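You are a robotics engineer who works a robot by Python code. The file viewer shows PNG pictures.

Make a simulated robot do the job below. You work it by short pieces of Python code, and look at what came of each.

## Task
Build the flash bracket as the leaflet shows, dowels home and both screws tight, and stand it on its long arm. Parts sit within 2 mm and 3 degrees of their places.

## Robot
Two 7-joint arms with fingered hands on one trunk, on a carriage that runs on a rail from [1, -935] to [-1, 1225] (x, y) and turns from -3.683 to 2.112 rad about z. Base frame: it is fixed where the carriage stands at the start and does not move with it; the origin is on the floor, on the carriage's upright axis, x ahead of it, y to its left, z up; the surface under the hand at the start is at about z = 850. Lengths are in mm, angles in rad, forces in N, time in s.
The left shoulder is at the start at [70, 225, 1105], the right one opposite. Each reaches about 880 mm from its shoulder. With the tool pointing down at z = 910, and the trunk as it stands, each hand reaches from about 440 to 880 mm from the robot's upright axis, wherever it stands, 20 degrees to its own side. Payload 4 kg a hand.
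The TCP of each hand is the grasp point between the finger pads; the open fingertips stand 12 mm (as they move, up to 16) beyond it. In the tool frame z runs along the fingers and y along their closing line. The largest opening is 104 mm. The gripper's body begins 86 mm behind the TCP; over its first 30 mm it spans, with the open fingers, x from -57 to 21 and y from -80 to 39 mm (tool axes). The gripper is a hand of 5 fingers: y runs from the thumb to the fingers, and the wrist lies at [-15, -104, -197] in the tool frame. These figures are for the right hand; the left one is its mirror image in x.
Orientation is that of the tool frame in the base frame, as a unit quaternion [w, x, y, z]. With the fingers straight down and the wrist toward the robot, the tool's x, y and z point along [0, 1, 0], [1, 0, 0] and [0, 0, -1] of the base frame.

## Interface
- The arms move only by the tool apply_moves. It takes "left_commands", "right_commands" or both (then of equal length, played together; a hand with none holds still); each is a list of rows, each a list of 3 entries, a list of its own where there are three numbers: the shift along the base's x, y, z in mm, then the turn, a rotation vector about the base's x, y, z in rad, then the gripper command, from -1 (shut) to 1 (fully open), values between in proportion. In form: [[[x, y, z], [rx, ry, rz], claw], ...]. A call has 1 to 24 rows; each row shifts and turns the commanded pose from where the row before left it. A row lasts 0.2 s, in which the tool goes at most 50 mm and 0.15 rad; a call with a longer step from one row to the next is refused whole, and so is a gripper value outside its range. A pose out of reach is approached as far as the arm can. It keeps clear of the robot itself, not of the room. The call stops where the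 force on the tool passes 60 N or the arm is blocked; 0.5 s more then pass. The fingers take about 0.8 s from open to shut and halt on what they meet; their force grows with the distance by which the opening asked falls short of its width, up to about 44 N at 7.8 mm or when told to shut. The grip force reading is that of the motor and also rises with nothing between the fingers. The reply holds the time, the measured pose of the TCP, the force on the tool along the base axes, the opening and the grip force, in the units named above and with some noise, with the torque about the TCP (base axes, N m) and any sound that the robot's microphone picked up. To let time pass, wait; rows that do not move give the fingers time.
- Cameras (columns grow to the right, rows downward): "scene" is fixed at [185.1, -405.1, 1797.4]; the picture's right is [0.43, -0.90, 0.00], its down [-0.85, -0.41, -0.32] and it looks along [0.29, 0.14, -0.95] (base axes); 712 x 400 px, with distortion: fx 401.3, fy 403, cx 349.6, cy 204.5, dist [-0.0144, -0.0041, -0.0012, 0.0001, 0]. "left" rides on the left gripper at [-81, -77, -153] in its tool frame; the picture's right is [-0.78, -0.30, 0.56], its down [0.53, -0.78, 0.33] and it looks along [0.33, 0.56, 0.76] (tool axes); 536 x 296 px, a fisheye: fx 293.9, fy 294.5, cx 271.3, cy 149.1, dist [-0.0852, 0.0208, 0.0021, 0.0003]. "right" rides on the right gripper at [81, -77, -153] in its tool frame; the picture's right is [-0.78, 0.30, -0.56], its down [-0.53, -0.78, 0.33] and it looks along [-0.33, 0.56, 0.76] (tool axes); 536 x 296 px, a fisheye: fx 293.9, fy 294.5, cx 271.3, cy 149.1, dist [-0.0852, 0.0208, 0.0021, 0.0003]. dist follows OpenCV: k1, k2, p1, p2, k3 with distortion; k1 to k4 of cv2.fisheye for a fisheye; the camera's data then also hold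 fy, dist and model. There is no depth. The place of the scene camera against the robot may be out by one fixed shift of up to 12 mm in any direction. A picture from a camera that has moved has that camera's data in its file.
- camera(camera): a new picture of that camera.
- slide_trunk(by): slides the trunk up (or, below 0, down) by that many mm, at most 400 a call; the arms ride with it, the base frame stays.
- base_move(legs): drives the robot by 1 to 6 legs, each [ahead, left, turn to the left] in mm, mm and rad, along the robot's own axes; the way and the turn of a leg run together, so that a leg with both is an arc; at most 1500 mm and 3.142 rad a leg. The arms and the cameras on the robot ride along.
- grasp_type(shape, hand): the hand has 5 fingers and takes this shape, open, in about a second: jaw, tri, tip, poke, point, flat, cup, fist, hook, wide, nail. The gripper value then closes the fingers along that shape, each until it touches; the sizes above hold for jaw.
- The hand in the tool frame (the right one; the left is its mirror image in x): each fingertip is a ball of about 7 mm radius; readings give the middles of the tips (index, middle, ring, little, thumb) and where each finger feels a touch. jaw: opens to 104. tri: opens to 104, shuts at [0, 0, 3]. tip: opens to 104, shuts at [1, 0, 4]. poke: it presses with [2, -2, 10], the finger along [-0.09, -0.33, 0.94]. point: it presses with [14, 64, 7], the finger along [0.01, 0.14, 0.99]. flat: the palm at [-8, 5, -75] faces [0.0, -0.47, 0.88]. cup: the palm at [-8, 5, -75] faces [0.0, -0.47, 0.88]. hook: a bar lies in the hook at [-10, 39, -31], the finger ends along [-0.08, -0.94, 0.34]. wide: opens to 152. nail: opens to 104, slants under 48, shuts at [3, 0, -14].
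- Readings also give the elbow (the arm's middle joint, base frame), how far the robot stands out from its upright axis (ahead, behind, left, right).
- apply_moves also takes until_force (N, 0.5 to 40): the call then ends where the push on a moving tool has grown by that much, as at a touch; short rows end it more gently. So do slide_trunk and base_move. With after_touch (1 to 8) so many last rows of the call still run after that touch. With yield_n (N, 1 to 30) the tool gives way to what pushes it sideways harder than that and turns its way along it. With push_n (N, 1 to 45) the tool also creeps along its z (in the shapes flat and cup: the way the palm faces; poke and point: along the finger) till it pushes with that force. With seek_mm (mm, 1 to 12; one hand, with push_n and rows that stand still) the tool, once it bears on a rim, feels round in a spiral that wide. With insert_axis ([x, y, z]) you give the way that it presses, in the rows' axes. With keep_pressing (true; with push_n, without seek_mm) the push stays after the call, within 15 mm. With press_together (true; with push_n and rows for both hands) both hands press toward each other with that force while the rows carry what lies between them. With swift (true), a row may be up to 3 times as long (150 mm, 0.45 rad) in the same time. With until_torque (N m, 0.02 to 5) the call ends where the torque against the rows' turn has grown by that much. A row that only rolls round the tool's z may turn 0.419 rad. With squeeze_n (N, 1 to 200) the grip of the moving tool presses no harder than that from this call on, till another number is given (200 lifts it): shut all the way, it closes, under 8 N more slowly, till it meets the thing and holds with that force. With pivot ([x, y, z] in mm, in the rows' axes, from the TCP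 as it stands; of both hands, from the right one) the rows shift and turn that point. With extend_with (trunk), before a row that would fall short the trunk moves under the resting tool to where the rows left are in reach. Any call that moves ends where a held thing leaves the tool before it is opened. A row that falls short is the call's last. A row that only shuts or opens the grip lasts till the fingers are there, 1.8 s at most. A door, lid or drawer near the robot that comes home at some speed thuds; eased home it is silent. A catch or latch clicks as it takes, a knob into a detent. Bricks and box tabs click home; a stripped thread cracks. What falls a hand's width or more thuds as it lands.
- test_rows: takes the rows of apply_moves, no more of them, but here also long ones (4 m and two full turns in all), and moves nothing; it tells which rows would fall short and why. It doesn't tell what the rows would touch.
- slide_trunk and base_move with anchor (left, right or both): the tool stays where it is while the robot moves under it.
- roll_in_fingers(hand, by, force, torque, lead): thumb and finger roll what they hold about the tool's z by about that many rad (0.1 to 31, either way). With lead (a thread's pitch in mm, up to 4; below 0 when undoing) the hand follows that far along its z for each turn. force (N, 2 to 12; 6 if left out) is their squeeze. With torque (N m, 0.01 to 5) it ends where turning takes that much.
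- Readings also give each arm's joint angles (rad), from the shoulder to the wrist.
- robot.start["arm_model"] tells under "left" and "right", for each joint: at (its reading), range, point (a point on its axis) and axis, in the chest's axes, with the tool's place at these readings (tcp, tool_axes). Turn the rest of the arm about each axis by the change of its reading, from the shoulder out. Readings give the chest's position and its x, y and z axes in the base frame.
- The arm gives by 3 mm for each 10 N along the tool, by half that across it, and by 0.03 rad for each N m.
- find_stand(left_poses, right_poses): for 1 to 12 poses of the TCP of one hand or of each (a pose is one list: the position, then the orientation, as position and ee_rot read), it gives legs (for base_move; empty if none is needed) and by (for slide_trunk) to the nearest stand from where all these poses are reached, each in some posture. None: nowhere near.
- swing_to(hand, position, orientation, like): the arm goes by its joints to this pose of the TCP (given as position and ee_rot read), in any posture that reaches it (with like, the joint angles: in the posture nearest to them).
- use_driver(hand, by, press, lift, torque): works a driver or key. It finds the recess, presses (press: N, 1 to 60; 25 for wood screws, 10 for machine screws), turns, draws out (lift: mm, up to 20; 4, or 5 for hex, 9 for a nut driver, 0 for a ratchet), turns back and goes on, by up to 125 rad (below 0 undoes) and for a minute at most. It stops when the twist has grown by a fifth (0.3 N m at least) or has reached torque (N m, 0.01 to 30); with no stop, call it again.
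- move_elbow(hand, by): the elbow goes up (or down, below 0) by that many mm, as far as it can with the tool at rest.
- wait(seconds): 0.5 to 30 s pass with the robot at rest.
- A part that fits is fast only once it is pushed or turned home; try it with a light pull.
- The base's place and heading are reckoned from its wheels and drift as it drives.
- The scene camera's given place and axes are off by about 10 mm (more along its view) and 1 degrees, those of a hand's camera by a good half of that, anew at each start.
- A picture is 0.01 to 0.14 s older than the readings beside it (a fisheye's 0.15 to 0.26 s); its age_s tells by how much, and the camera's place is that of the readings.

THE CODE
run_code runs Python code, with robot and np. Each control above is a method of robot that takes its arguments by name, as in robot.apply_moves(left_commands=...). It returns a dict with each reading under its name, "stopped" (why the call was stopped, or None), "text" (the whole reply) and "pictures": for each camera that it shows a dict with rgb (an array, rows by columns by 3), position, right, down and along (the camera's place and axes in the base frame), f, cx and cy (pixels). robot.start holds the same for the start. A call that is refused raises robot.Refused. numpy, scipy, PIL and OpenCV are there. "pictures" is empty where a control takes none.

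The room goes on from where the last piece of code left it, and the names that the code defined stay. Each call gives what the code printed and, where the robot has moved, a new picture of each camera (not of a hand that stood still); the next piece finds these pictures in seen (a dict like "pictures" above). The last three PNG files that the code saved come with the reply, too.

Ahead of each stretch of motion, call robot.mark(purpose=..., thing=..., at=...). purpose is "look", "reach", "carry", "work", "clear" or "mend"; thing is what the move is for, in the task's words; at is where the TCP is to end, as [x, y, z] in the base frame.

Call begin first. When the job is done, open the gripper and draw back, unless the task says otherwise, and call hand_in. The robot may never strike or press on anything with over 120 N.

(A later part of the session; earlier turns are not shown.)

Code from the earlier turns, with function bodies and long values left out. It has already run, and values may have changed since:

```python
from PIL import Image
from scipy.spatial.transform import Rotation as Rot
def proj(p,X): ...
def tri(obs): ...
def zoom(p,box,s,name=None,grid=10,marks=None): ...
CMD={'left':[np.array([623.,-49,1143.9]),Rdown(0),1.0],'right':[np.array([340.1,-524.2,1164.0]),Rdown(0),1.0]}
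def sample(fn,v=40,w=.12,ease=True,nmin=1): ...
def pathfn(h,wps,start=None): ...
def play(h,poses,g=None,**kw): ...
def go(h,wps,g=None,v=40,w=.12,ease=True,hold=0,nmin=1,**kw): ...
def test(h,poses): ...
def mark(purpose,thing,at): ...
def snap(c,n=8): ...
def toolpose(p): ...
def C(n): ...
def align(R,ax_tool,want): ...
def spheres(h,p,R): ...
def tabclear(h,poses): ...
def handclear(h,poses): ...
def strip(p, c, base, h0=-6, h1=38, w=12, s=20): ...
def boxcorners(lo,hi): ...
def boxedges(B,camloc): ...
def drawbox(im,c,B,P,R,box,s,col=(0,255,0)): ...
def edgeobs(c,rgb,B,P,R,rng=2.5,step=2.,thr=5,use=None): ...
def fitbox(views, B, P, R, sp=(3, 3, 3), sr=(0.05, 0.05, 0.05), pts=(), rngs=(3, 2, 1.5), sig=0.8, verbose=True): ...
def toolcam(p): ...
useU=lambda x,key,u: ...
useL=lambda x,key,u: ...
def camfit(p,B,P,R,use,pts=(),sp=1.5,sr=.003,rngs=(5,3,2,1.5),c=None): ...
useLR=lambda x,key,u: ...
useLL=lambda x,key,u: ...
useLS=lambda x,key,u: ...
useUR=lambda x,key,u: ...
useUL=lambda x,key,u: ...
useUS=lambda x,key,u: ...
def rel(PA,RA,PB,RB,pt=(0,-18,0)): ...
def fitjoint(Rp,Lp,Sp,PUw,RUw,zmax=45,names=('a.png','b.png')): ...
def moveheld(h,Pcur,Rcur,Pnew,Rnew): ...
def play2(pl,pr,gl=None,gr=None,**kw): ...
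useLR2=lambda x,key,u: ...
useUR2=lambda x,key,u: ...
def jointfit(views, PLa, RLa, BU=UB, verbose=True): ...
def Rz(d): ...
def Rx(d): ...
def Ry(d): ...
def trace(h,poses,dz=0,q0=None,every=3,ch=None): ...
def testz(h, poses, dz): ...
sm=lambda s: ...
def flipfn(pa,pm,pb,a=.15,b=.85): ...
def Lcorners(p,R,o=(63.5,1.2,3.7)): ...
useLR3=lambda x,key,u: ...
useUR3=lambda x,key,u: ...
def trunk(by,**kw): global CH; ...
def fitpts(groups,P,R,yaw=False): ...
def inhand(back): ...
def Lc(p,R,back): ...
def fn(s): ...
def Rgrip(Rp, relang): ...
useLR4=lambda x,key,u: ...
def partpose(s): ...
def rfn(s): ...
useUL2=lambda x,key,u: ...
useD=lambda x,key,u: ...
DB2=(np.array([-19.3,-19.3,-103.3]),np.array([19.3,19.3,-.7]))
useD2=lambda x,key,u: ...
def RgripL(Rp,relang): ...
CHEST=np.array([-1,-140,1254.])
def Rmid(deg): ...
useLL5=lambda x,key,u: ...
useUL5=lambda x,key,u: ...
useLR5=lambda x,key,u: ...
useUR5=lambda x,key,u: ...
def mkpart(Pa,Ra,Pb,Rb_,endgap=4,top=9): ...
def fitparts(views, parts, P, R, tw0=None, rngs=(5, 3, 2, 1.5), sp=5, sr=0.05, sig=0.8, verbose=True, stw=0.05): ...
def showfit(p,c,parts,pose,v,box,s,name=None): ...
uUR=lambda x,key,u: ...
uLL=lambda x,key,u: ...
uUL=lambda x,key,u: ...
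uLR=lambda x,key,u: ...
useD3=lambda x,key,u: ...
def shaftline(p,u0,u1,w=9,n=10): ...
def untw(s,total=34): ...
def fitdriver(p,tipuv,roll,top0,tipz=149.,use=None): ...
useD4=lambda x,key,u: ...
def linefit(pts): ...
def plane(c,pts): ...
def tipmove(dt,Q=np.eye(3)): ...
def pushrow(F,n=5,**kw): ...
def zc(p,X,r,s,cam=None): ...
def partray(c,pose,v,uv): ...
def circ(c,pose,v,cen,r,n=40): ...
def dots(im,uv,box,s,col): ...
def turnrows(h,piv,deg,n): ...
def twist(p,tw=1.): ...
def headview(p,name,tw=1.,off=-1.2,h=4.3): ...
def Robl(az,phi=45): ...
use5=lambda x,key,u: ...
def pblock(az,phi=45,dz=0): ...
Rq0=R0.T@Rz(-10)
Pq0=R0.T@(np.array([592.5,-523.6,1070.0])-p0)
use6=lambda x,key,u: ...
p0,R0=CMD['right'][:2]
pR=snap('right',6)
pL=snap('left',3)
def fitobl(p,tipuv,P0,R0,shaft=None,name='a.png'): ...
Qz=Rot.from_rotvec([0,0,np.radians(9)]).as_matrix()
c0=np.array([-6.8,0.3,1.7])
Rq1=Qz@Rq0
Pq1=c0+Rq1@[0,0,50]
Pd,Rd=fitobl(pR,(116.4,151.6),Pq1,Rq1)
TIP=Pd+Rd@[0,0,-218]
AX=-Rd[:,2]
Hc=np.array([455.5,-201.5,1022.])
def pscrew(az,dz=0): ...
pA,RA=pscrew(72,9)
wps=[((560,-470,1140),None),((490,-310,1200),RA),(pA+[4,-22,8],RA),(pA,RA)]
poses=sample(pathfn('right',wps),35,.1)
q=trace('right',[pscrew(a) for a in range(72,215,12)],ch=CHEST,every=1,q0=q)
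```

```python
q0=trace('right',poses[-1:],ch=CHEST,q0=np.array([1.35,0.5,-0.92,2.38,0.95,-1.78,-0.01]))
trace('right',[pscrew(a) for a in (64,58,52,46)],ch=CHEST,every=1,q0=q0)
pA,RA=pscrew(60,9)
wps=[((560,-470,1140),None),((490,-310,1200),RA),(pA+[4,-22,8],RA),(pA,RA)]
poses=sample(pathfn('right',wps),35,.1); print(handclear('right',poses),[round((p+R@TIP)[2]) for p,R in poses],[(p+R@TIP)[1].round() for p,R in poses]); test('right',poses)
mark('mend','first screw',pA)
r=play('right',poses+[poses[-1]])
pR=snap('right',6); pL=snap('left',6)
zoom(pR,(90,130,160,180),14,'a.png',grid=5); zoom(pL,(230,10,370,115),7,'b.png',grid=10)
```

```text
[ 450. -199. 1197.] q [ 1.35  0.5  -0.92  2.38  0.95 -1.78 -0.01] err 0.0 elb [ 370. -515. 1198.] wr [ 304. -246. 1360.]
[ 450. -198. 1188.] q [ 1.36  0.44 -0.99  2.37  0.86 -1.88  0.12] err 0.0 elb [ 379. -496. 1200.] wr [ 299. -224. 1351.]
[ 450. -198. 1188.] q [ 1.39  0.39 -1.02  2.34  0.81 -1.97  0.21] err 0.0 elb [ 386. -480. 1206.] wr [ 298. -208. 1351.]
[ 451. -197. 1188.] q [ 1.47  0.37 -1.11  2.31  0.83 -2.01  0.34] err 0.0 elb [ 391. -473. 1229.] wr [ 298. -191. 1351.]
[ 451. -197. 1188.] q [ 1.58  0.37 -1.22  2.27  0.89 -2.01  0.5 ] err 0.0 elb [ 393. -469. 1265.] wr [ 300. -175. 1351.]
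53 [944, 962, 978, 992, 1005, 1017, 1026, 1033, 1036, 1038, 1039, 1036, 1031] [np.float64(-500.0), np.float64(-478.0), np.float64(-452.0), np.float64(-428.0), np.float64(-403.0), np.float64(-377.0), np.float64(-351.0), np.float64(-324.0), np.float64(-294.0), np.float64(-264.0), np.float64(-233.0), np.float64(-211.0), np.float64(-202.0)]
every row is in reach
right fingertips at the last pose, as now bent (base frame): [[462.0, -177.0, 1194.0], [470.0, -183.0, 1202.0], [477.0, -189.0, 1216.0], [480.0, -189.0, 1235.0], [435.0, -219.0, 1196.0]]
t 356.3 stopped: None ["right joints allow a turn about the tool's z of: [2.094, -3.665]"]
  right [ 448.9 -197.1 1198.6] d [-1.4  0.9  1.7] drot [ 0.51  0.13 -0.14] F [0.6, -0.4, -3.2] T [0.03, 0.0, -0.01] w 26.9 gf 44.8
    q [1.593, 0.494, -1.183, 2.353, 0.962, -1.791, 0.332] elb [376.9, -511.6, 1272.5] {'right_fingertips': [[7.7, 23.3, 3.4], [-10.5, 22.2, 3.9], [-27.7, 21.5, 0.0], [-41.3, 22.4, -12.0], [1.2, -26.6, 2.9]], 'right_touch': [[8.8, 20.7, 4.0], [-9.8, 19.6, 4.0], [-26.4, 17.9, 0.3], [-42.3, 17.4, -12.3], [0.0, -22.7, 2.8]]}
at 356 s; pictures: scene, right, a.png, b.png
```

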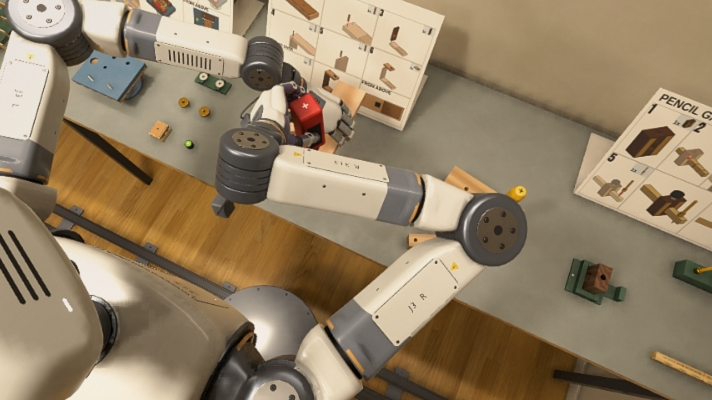

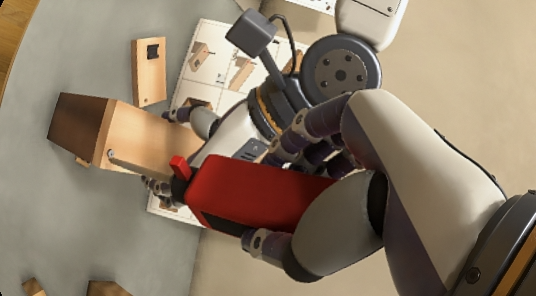

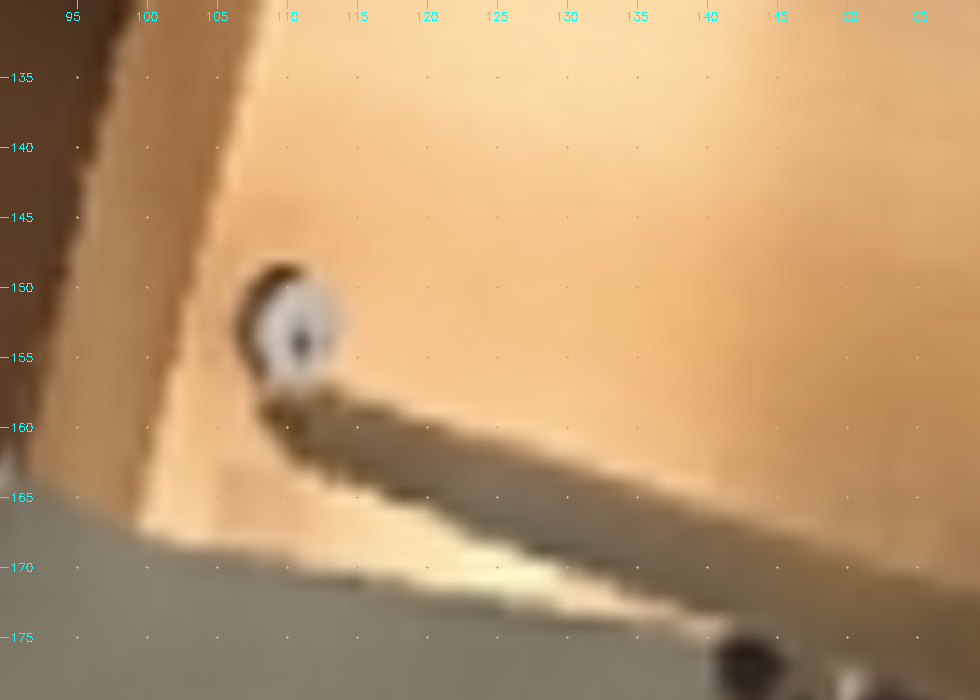

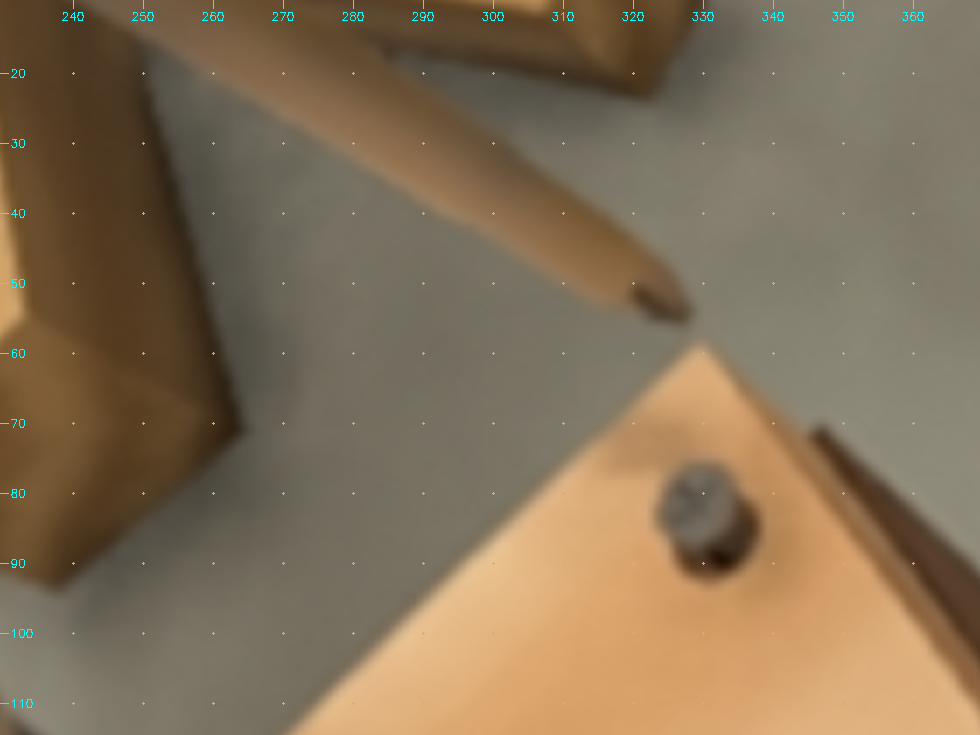

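```python
def tipvs(pR,pL,hR,hL,tR,tL,sR,sL):
    cR,cL=C(pR),C(pL)
    Xh,e=tri([(cR,hR),(cL,hL)]); Xt,e2=tri([(cR,tR),(cL,tL)])
    a=shaftline(pR,*sR,w=7,n=8); b=shaftline(pL,*sL,w=12,n=8)
    nR=plane(cR,[u for u,w in a]+[np.array(tR)]*2); nL=plane(cL,[u for u,w in b]+[np.array(tL)]*2)
    ax=np.cross(nR,nL); ax/=np.linalg.norm(ax); ax*=np.sign(ax[2])
    print('head',Xh,e,'tip',Xt,e2,'tip-head',Xt-Xh,'axis up',ax,[round(float(w),1) for u,w in a],[round(float(w),1) for u,w in b]); return Xh,Xt,ax
Xh,Xt,ax=tipvs(pR,pL,(110.8,153.4),(329.3,81.8),(108.0,158.6),(327.8,54.6),((116,161.5),(160,176)),((285,27),(315,46.5)))
Pd,Rd=fitobl(pR,(108.0,158.6),Pq0,Rq0,name='c.png')
print(CMD['right'][1]@Rd[:,2])
```

```text
head [ 456.265 -203.064 1022.4  ] [array([-0.6, -0.6]), array([-1.5, -0.1])] tip [ 445.381 -207.301 1034.083] [array([-0.6, -0.6]), array([-1.6, -0.1])] tip-head [-10.884  -4.237  11.683] axis up [0.046 0.026 0.999] [6.3, 6.4, 7.3, 9.5, 7.3, 8.3, 9.4, 7.5] [18.0, 18.9, 8.9, 13.6, 12.8, 12.4, 11.9, 11.8]
fit d [-0.19 -4.74  0.88] deg [ 0.92 -0.08  3.59] sd [0.36 0.55 1.07 0.68 0.2  0.62] [(52, 0.19)]
top [-41.547  -3.236 -31.48 ] grip [-6.291 -1.591  3.936] tip [112.171   3.936 122.933] axis [0.705 0.033 0.708]
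[0.054 0.042 0.998]
at 356 s; pictures: c.png
```

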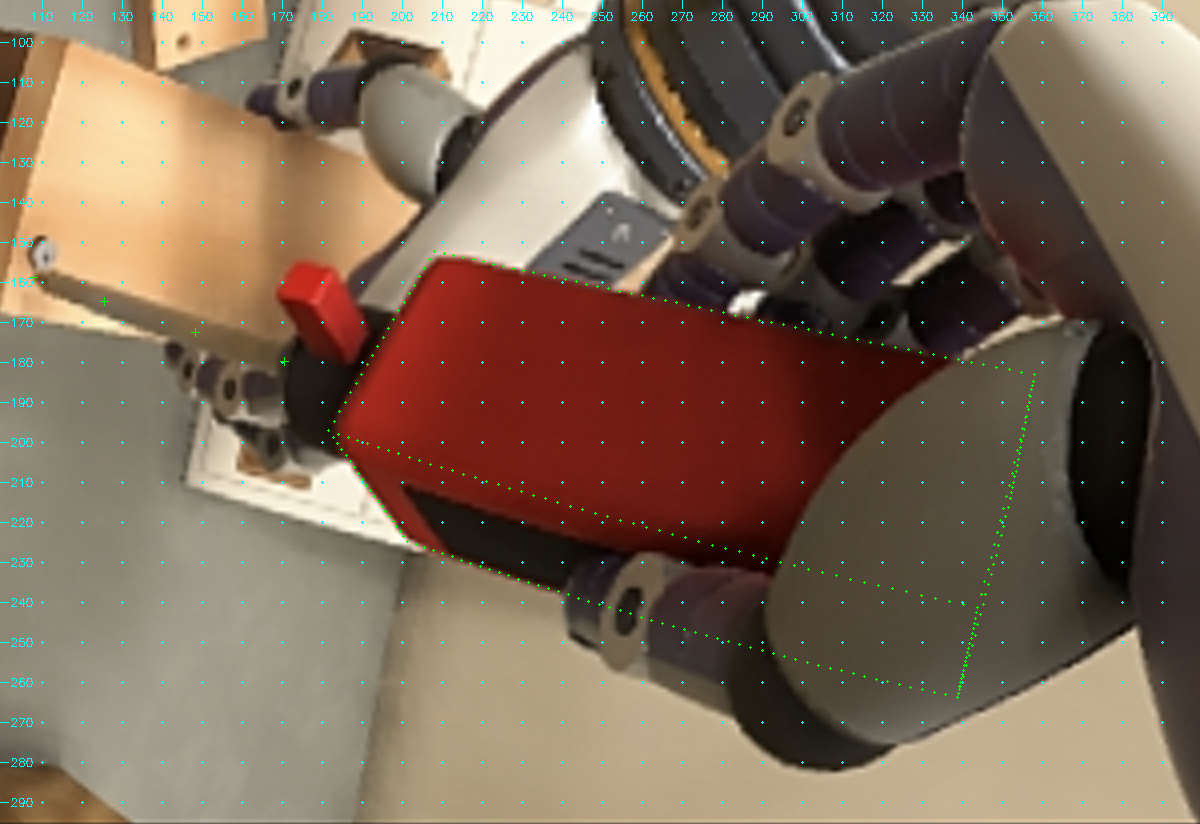

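```python
TIP=Pd+Rd@[0,0,-218]; AX=-Rd[:,2]
Q=align(np.eye(3),np.array([.05,.033,1]),[0,0,1])
p1,R1=tipmove((Xh-Xt)+[0,0,4.5],Q)
mark('mend','first screw',p1)
r=go('right',[(p1,R1)],v=5,w=.02,hold=1)
pR=snap('right',6); pL=snap('left',6)
zoom(pR,(90,130,160,180),14,'a.png',grid=5); zoom(pL,(260,30,370,115),9,'b.png',grid=5)
```

```text
t 357.8 stopped: None ["right joints allow a turn about the tool's z of: [1.92, -3.84]"]
  right [ 451.6 -198.5 1192. ] d [-1.3  0.8  2. ] drot [ 0.02  0.33 -0.22] F [-0.3, -0.5, -3.6] T [0.0, -0.01, -0.01] w 27.0 gf 44.3
    q [1.567, 0.518, -1.21, 2.393, 0.878, -1.768, 0.349] elb [375.0, -517.2, 1265.5] {'right_fingertips': [[7.6, 24.0, 3.4], [-10.5, 22.2, 3.9], [-27.7, 21.5, 0.0], [-41.9, 21.2, -12.1], [1.2, -26.6, 2.9]], 'right_touch': [[7.8, 20.9, 4.5], [-10.3, 18.7, 4.5], [-26.6, 18.0, -0.2], [-41.5, 17.1, -12.4], [1.0, -23.6, 2.8]]}
at 358 s; pictures: scene, right, a.png, b.png
```

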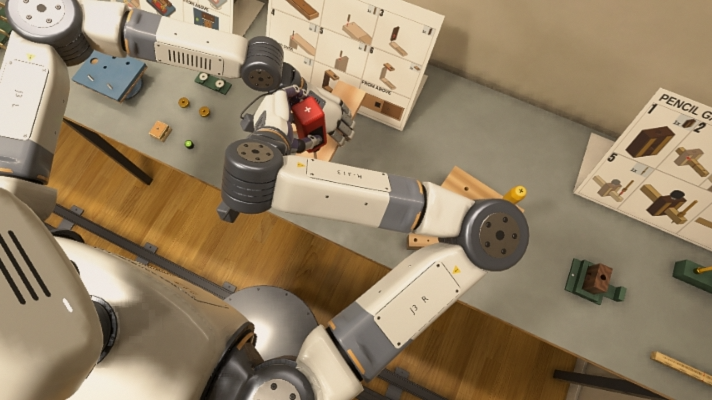

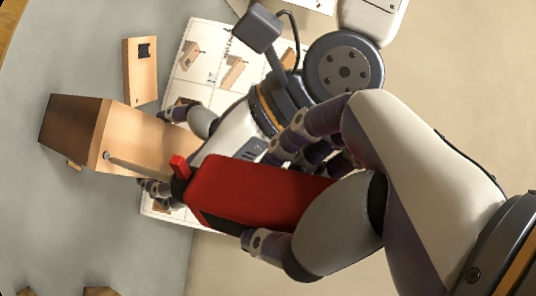

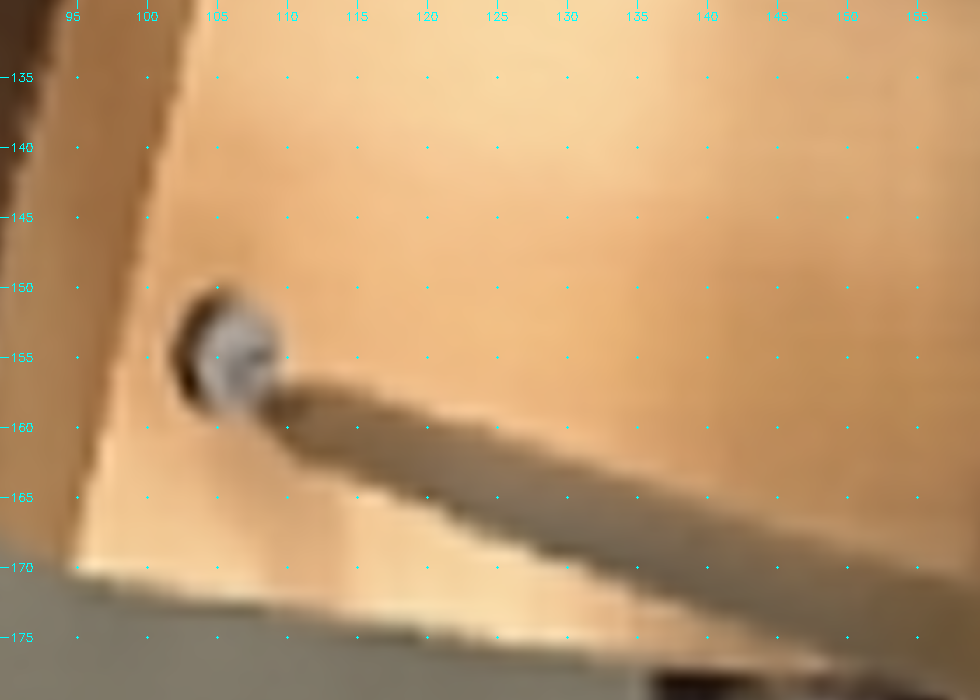

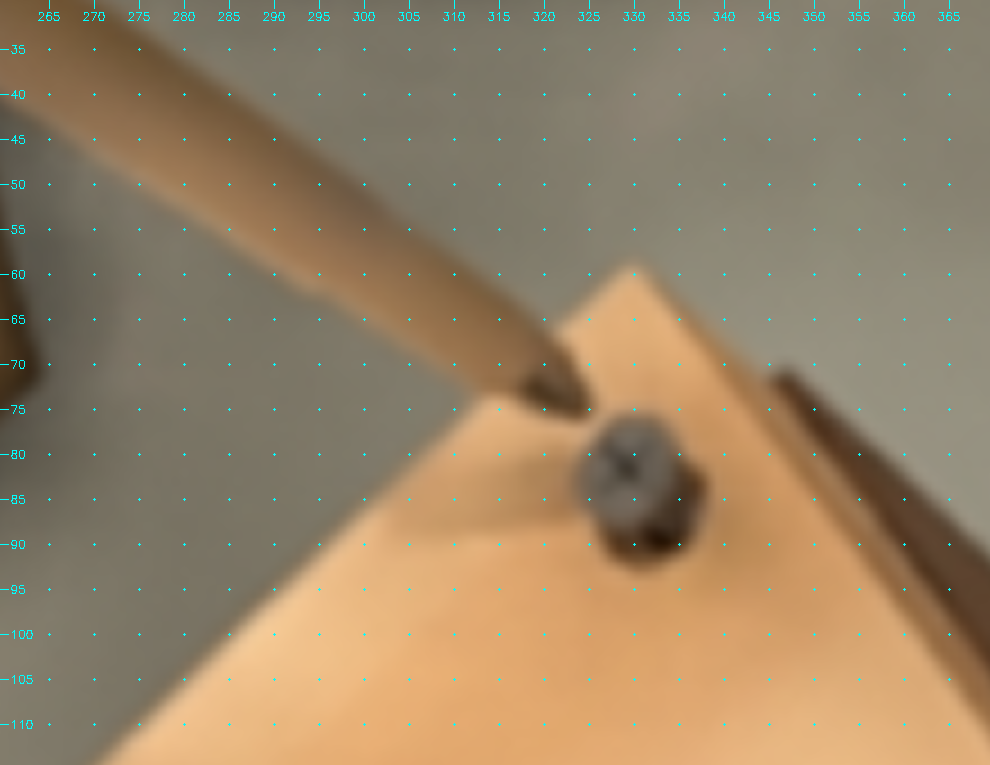

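```python
Xh,Xt,ax=tipvs(pR,pL,(106.5,155.0),(329.3,81.8),(108.0,158.4),(324.8,75.5),((116,161.5),(135,168)),((275,39),(310,65)))
d=Xh-Xt
p1,R1=tipmove([d[0],d[1],-1.5])
poses=sample(pathfn('right',[(p1,R1)]),1.5,.02,ease=False,nmin=2)+[(p1,R1)]+[(p1+[0,0,-k*1.2],R1) for k in range(1,9)]
mark('mend','first screw',poses[-1][0])
r=play('right',poses,until_force=4)
pR=snap('right',6); pL=snap('left',6)
zoom(pR,(90,130,160,180),14,'a.png',grid=5); zoom(pL,(260,30,370,115),9,'b.png',grid=5)
```

```text
head [ 456.017 -203.59  1020.952] [array([-0.1, -0.1]), array([-0.3, -0. ])] tip [ 455.315 -205.98  1024.965] [array([-0.4, -0.4]), array([-0.9, -0.1])] tip-head [-0.702 -2.39   4.014] axis up [0.001 0.008 1.   ] [6.3, 6.0, 6.4, 7.2, 7.3, 7.4, 7.1, 7.4] [14.6, 14.3, 14.3, 13.7, 13.5, 11.7, 12.2, 11.2]
t 360.2 stopped: None ["right joints allow a turn about the tool's z of: [1.92, -3.84]"]
  right [ 452.  -197.4 1181.9] d [-1.6 -0.5  3. ] drot [ 0.2   0.17 -0.13] F [-0.5, -0.1, -1.1] T [0.0, 0.04, 0.02] w 27.3 gf 44.0
    q [1.548, 0.515, -1.23, 2.4, 0.845, -1.761, 0.358] elb [375.6, -514.7, 1258.7] {'right_fingertips': [[4.0, 24.3, 4.2], [-10.5, 22.2, 3.9], [-28.5, 21.1, -0.5], [-42.9, 19.4, -12.0], [1.8, -25.9, 2.7]], 'right_touch': [[3.6, 20.8, 3.9], [-11.0, 19.2, 3.9], [-26.6, 16.5, -0.3], [-42.3, 15.4, -11.5], [1.0, -22.0, 2.9]]}
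at 360 s; pictures: scene, right, a.png, b.png
```

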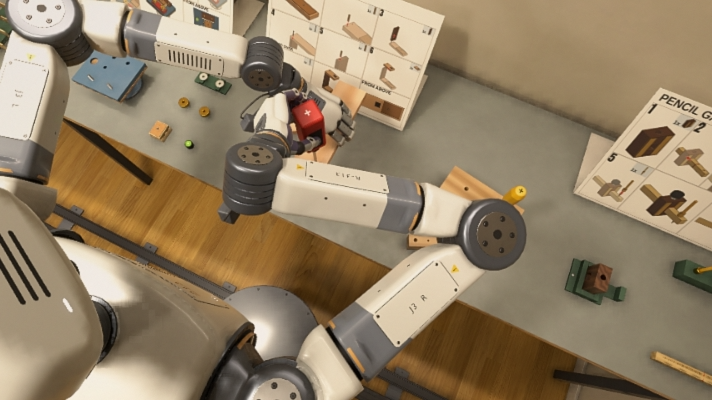

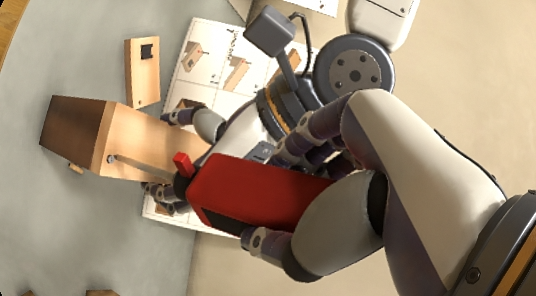

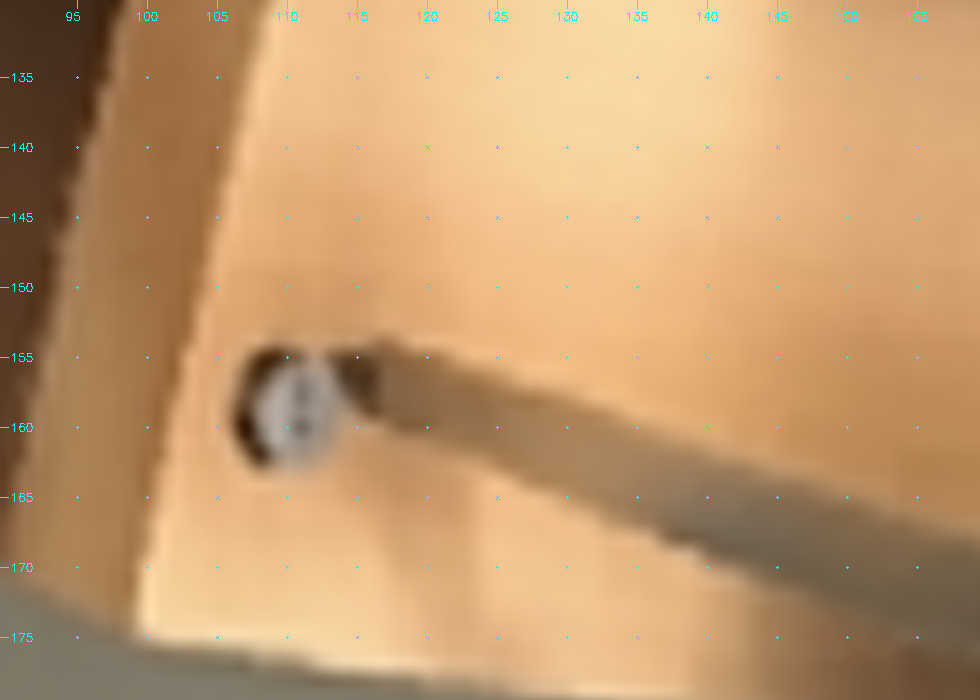

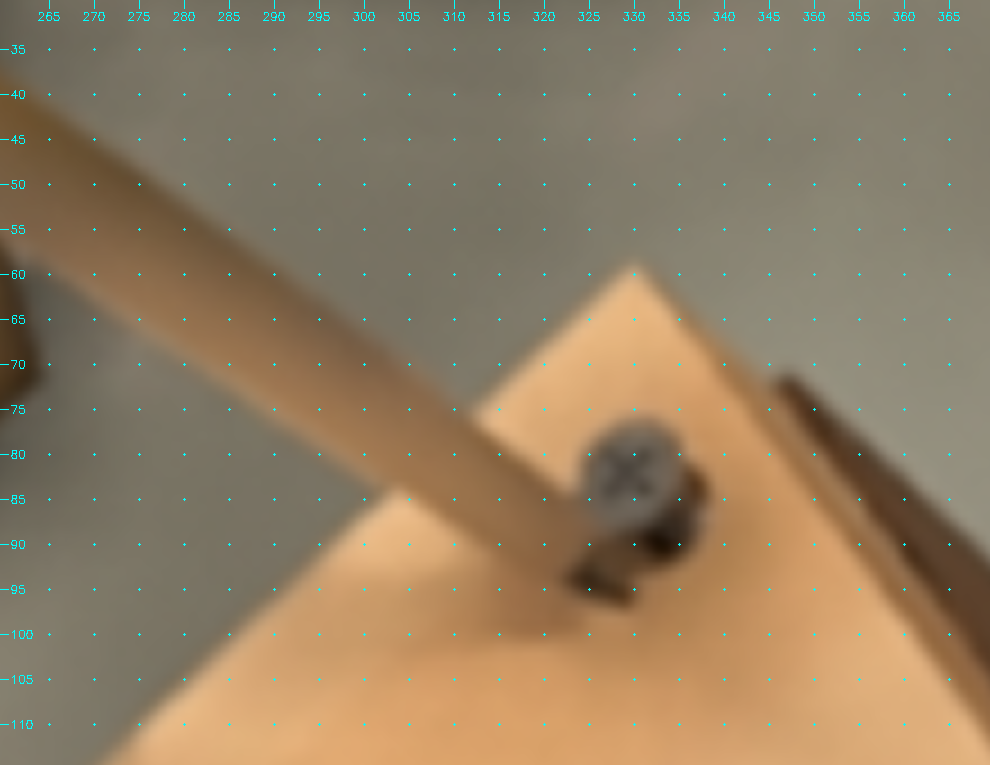

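```python
Xh,Xt,ax=tipvs(pR,pL,(110.8,158.7),(329.7,82.1),(112.8,155.3),(329.5,96.3),((119,157.5),(138,164)),((275,57),(302,76)))
d=Xh-Xt
p0,R0=CMD['right'][:2]
up=d[2]+1.5+3.0
poses=[(p0+[0,0,up*.6],R0),(p0+[d[0]*.3,d[1]*.3,up],R0),(p0+[d[0],d[1],up],R0),(p0+[d[0],d[1],up],R0)]
mark('mend','first screw',poses[-1][0])
r=play('right',poses)
pR=snap('right',4); pL=snap('left',4)
zoom(pR,(90,130,160,180),14,'a.png',grid=5); zoom(pL,(260,30,370,115),9,'b.png',grid=5)
```

```text
head [ 455.253 -203.412 1020.06 ] [array([0.4, 0.4]), array([1. , 0.1])] tip [ 461.449 -200.399 1014.75 ] [array([0.4, 0.4]), array([1. , 0.1])] tip-head [ 6.195  3.013 -5.31 ] axis up [-0.033 -0.017  0.999] [6.3, 6.1, 6.2, 6.4, 6.5, 7.0, 7.4, 7.2] [14.8, 14.4, 14.5, 14.2, 13.6, 13.8, 13.8, 12.7]
t 361.5 stopped: None ["right joints allow a turn about the tool's z of: [1.92, -3.84]"]
  right [ 445.6 -200.6 1190.1] d [-1.8 -0.7  1.4] drot [ 0.35 -0.03 -0.3 ] F [0.1, 0.0, -2.6] T [-0.02, 0.04, 0.02] w 27.3 gf 43.7
    q [1.581, 0.522, -1.222, 2.414, 0.881, -1.768, 0.375] elb [373.3, -520.6, 1268.7] {'right_fingertips': [[3.0, 23.5, 4.2], [-12.1, 23.2, 4.0], [-28.5, 21.1, -0.5], [-42.9, 19.4, -12.0], [1.8, -25.9, 2.7]], 'right_touch': [[3.8, 20.0, 3.5], [-11.5, 18.5, 4.1], [-26.5, 16.3, 0.0], [-43.1, 14.9, -11.6], [-0.6, -22.5, 2.8]]}
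at 362 s; pictures: scene, right, a.png, b.png
```

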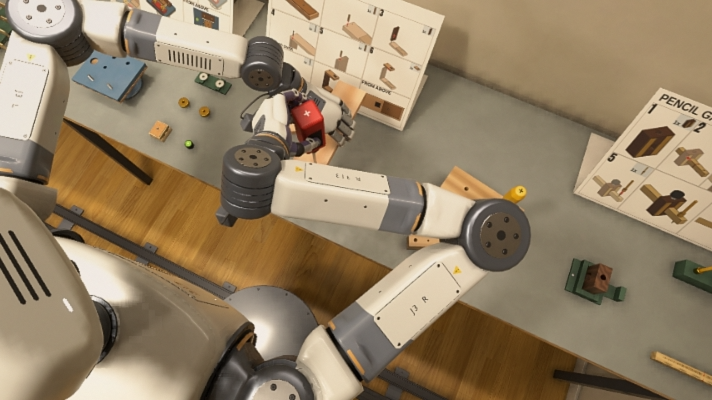

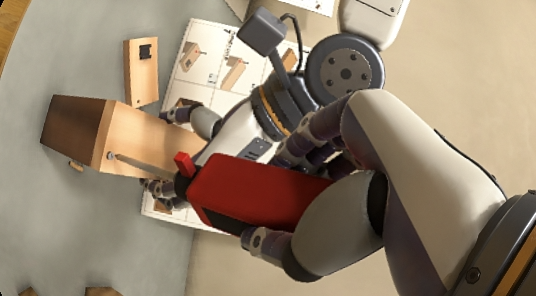

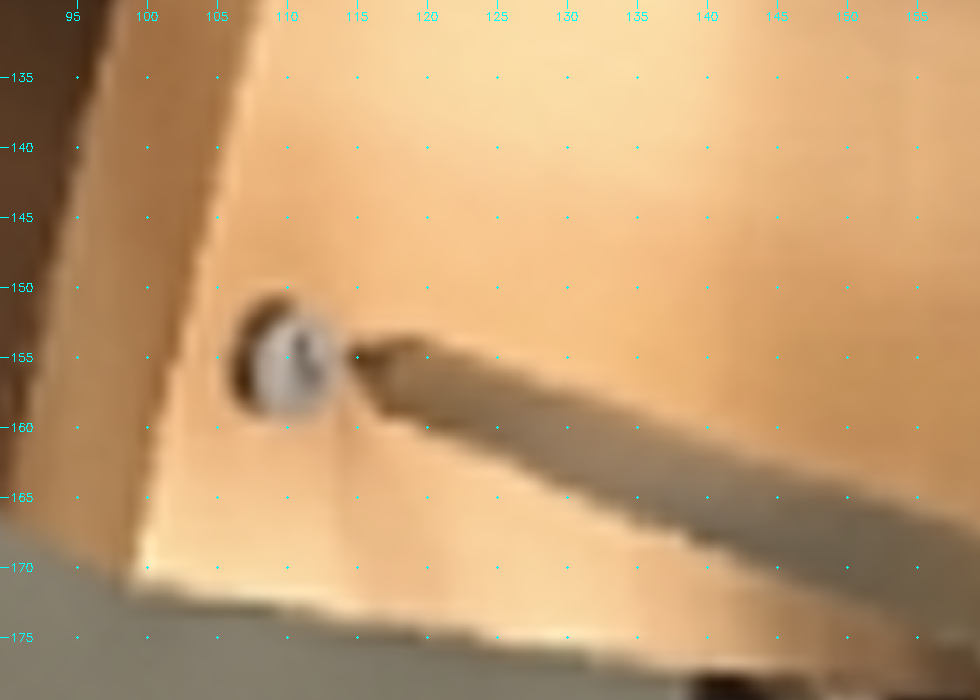

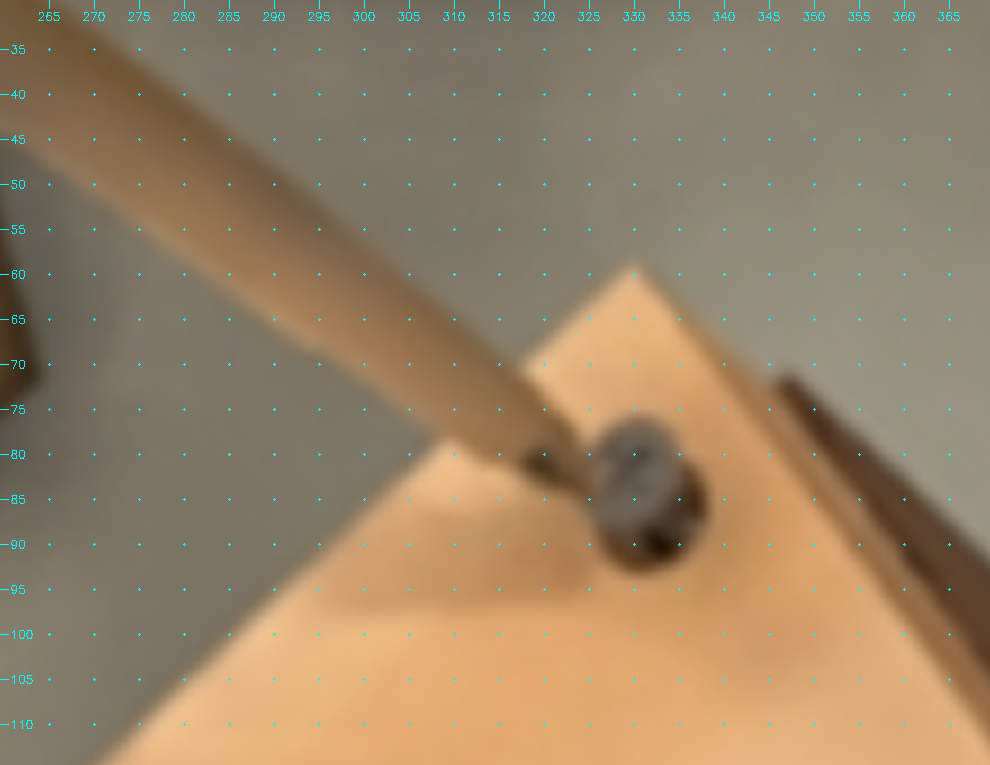

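```python
Xh,Xt,ax=tipvs(pR,pL,(110.7,155.3),(330.0,82.0),(113.8,154.8),(324.8,83.8),((120,157),(138,163.5)),((275,44),(305,68)))
d=Xh-Xt
p0,R0=CMD['right'][:2]
dd=np.array([d[0],d[1],0])
poses=[(p0+dd,R0),(p0+dd+[0,0,d[2]*.5],R0),(p0+dd+[0,0,d[2]-1.5],R0),(p0+dd+[0,0,d[2]-3.2],R0)]
mark('mend','first screw',poses[-1][0])
r=play('right',poses)
pR=snap('right',4); pL=snap('left',4)
zoom(pR,(90,130,160,180),14,'a.png',grid=5); zoom(pL,(260,30,370,115),9,'b.png',grid=5)
```

```text
head [ 455.424 -202.717 1021.297] [array([0., 0.]), array([0., 0.])] tip [ 457.568 -201.641 1024.056] [array([0.3, 0.3]), array([0.7, 0.1])] tip-head [2.144 1.076 2.759] axis up [-0.039 -0.026  0.999] [5.4, 5.8, 6.1, 6.0, 7.4, 7.3, 7.3, 7.2] [15.0, 15.2, 14.6, 14.1, 13.8, 13.6, 12.3, 11.7]
t 362.9 stopped: None ["right joints allow a turn about the tool's z of: [1.92, -3.84]"]
  right [ 442.4 -201.8 1185. ] d [-2.8 -0.8  2.3] drot [ 0.35 -0.03 -0.3 ] F [0.9, 0.0, -3.5] T [0.01, 0.02, -0.01] w 26.2 gf 43.7
    q [1.571, 0.527, -1.23, 2.428, 0.869, -1.77, 0.382] elb [371.6, -519.6, 1263.8] {'right_fingertips': [[7.7, 24.3, 4.4], [-10.9, 23.1, 4.5], [-27.3, 23.4, -0.1], [-43.3, 21.6, -11.8], [-0.7, -26.6, 3.1]], 'right_touch': [[8.1, 19.2, 4.5], [-11.3, 18.4, 3.5], [-25.8, 17.9, 0.6], [-42.1, 17.9, -11.7], [-0.8, -21.9, 2.5]]}
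at 363 s; pictures: scene, right, a.png, b.png
```

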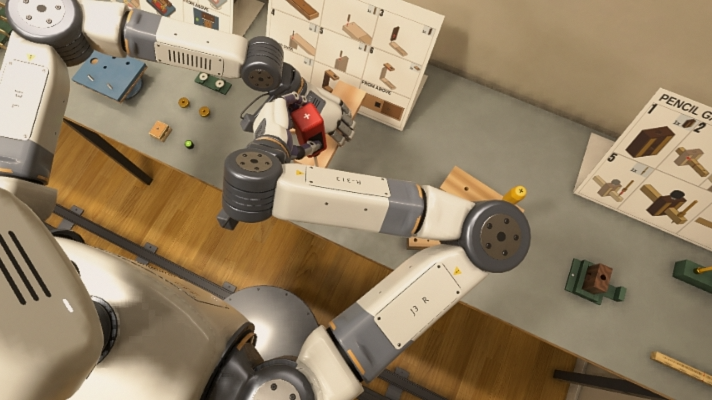

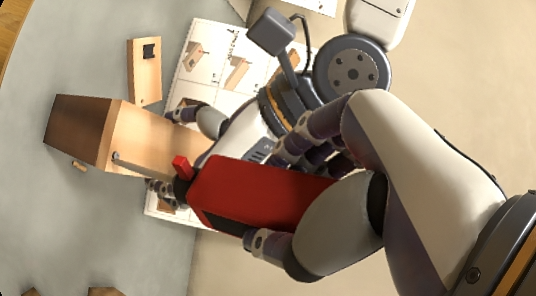

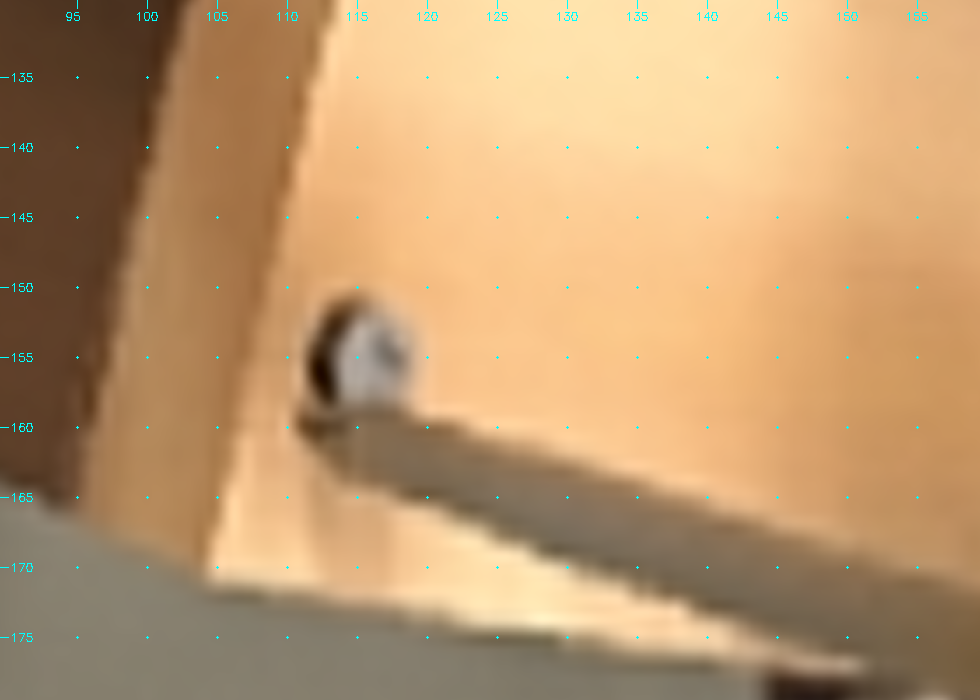

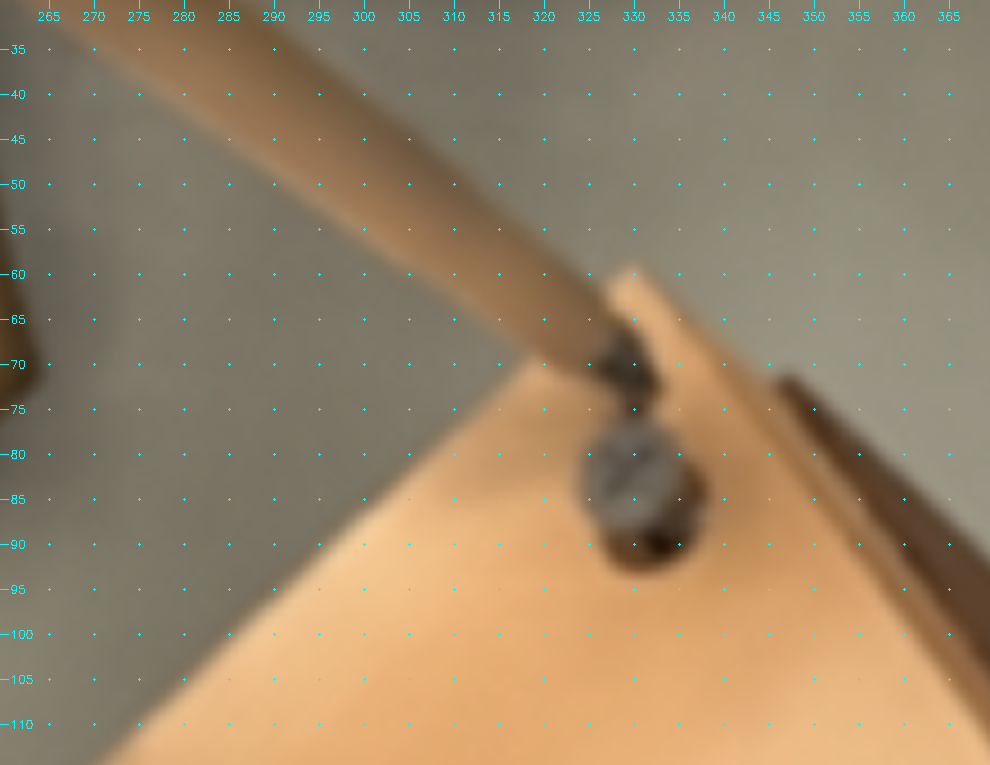

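```python
Xh,Xt,ax=tipvs(pR,pL,(116.0,155.3),(329.6,82.3),(110.7,159.6),(332.3,74.3),((119,162),(138,169)),((285,36),(315,60)))
d=Xh-Xt
p0,R0=CMD['right'][:2]
up=d[2]+3.0; dd=np.array([d[0],d[1],0])*.8
poses=[(p0+[0,0,up*.7],R0),(p0+dd*.4+[0,0,up],R0),(p0+dd+[0,0,up],R0)]+[(p0+dd+[0,0,up],R0)]*3
mark('mend','first screw',poses[-1][0])
r=play('right',poses,squeeze_n=22)
pR=snap('right',4); pL=snap('left',4)
zoom(pR,(90,130,160,180),14,'a.png',grid=5); zoom(pL,(260,30,370,115),9,'b.png',grid=5)
```

```text
head [ 455.284 -202.304 1021.544] [array([0.3, 0.3]), array([0.8, 0.1])] tip [ 451.726 -207.579 1018.732] [array([0.3, 0.3]), array([0.8, 0.1])] tip-head [-3.558 -5.276 -2.811] axis up [-0.027  0.01   1.   ] [6.3, 5.8, 6.5, 7.3, 7.4, 7.4, 7.3, 7.5] [14.2, 14.1, 13.4, 13.2, 13.5, 12.8, 11.6, 11.3]
t 364.2 stopped: None ["right joints allow a turn about the tool's z of: [1.92, -3.84]"]
  right [ 445.7 -195.8 1190. ] d [-2.4  0.9  1.5] drot [ 0.31 -0.01 -0.2 ] F [0.1, -0.3, -2.6] T [0.0, 0.0, -0.03] w 31.2 gf 22.5
    q [1.58, 0.511, -1.225, 2.407, 0.874, -1.772, 0.377] elb [378.1, -513.8, 1267.2] {'right_mean force': [-0.14, 0.42, -3.41], 'right_fingertips': [[7.7, 23.8, 4.1], [-10.9, 23.7, 4.2], [-27.3, 23.4, -0.1], [-43.3, 21.6, -11.8], [-1.1, -27.2, 2.3]], 'right_touch': [[6.7, 19.3, 2.7], [-10.4, 19.4, 3.4], [-27.8, 17.9, -0.5], [-41.6, 17.1, -12.2], [-0.3, -22.9, 3.0]]}
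at 364 s; pictures: scene, right, a.png, b.png
```

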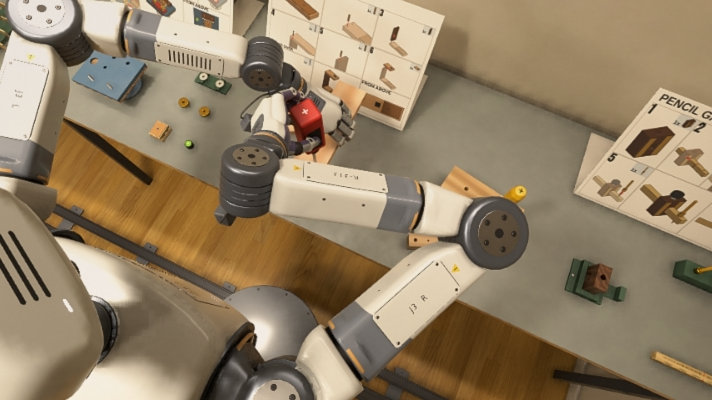

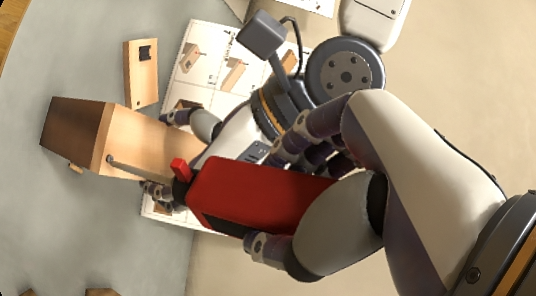

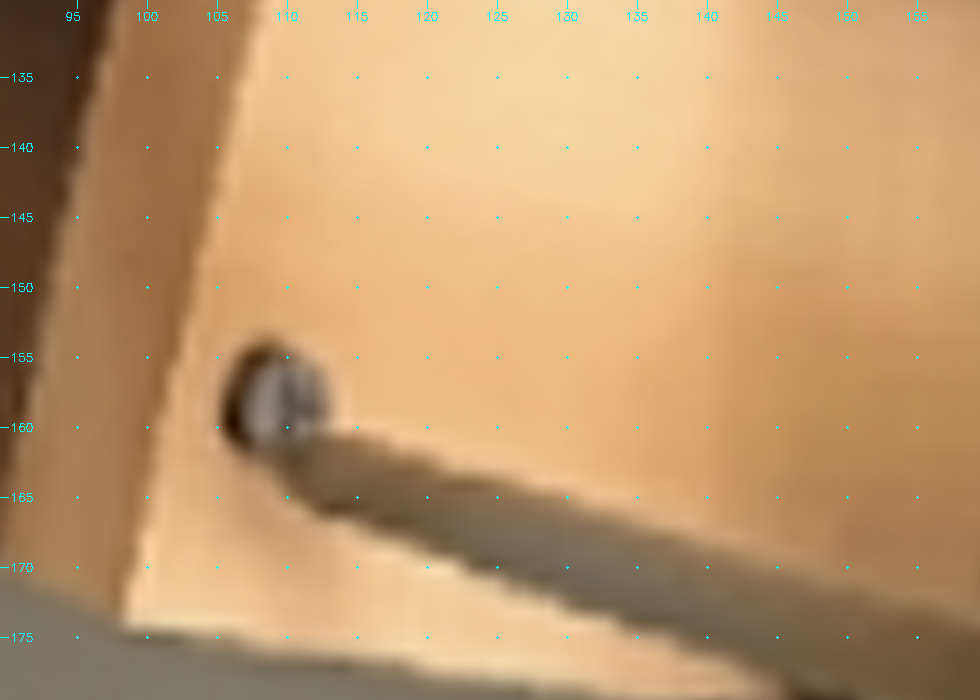

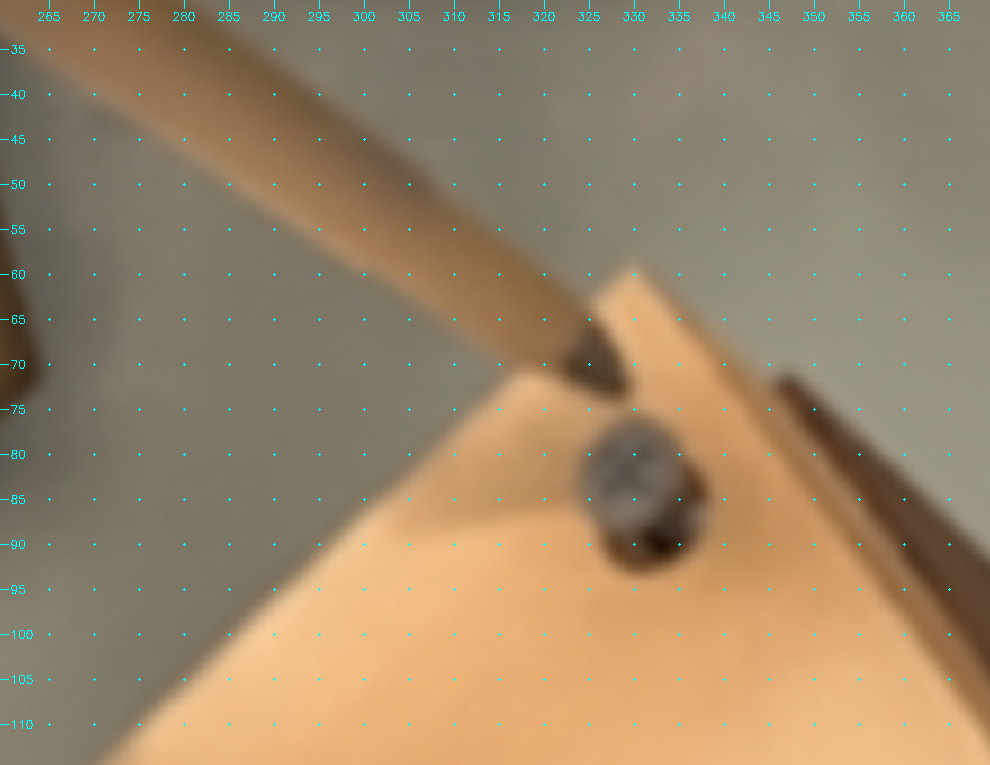

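```python
Xh,Xt,ax=tipvs(pR,pL,(109.8,158.2),(329.6,82.2),(108.0,161.6),(329.2,73.6),((117,164.5),(138,171.5)),((280,37),(312,60)))
d=Xh-Xt
p0,R0=CMD['right'][:2]
dd=np.array([d[0],d[1],0])
poses=[(p0+dd,R0),(p0+dd+[0,0,d[2]*.4],R0),(p0+dd+[0,0,d[2]-1.5],R0),(p0+dd+[0,0,d[2]-3.4],R0)]
mark('mend','first screw',poses[-1][0])
r=play('right',poses)
pR=snap('right',4); pL=snap('left',4)
zoom(pR,(90,130,160,180),14,'a.png',grid=5); zoom(pL,(260,30,370,115),9,'b.png',grid=5)
```

```text
head [ 455.792 -203.447 1020.981] [array([-0.1, -0.1]), array([-0.2, -0. ])] tip [ 452.679 -206.736 1022.771] [array([-0.1, -0.2]), array([-0.4, -0. ])] tip-head [-3.113 -3.289  1.79 ] axis up [-0.007  0.015  1.   ] [6.3, 6.3, 6.4, 6.5, 7.7, 7.4, 7.3, 6.6] [14.3, 14.1, 14.0, 14.2, 13.4, 13.5, 11.5, 11.5]
t 365.3 stopped: None ["right joints allow a turn about the tool's z of: [1.92, -3.84]"]
  right [ 448.8 -193.2 1186.1] d [-2.4  0.2  2.8] drot [ 0.14 -0.08 -0.12] F [0.6, 0.0, 0.0] T [-0.06, 0.02, 0.02] w 31.1 gf 22.2
    q [1.573, 0.499, -1.239, 2.396, 0.857, -1.768, 0.379] elb [380.8, -511.2, 1265.8] {'right_fingertips': [[7.7, 23.8, 4.1], [-10.9, 23.7, 4.2], [-27.3, 23.4, -0.1], [-43.3, 21.6, -11.8], [-1.1, -27.2, 2.3]], 'right_touch': [[7.3, 20.6, 4.9], [-11.6, 18.9, 4.4], [-27.1, 18.7, -0.7], [-42.3, 18.4, -11.9], [-0.8, -22.8, 3.4]]}
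at 365 s; pictures: scene, right, a.png, b.png
```

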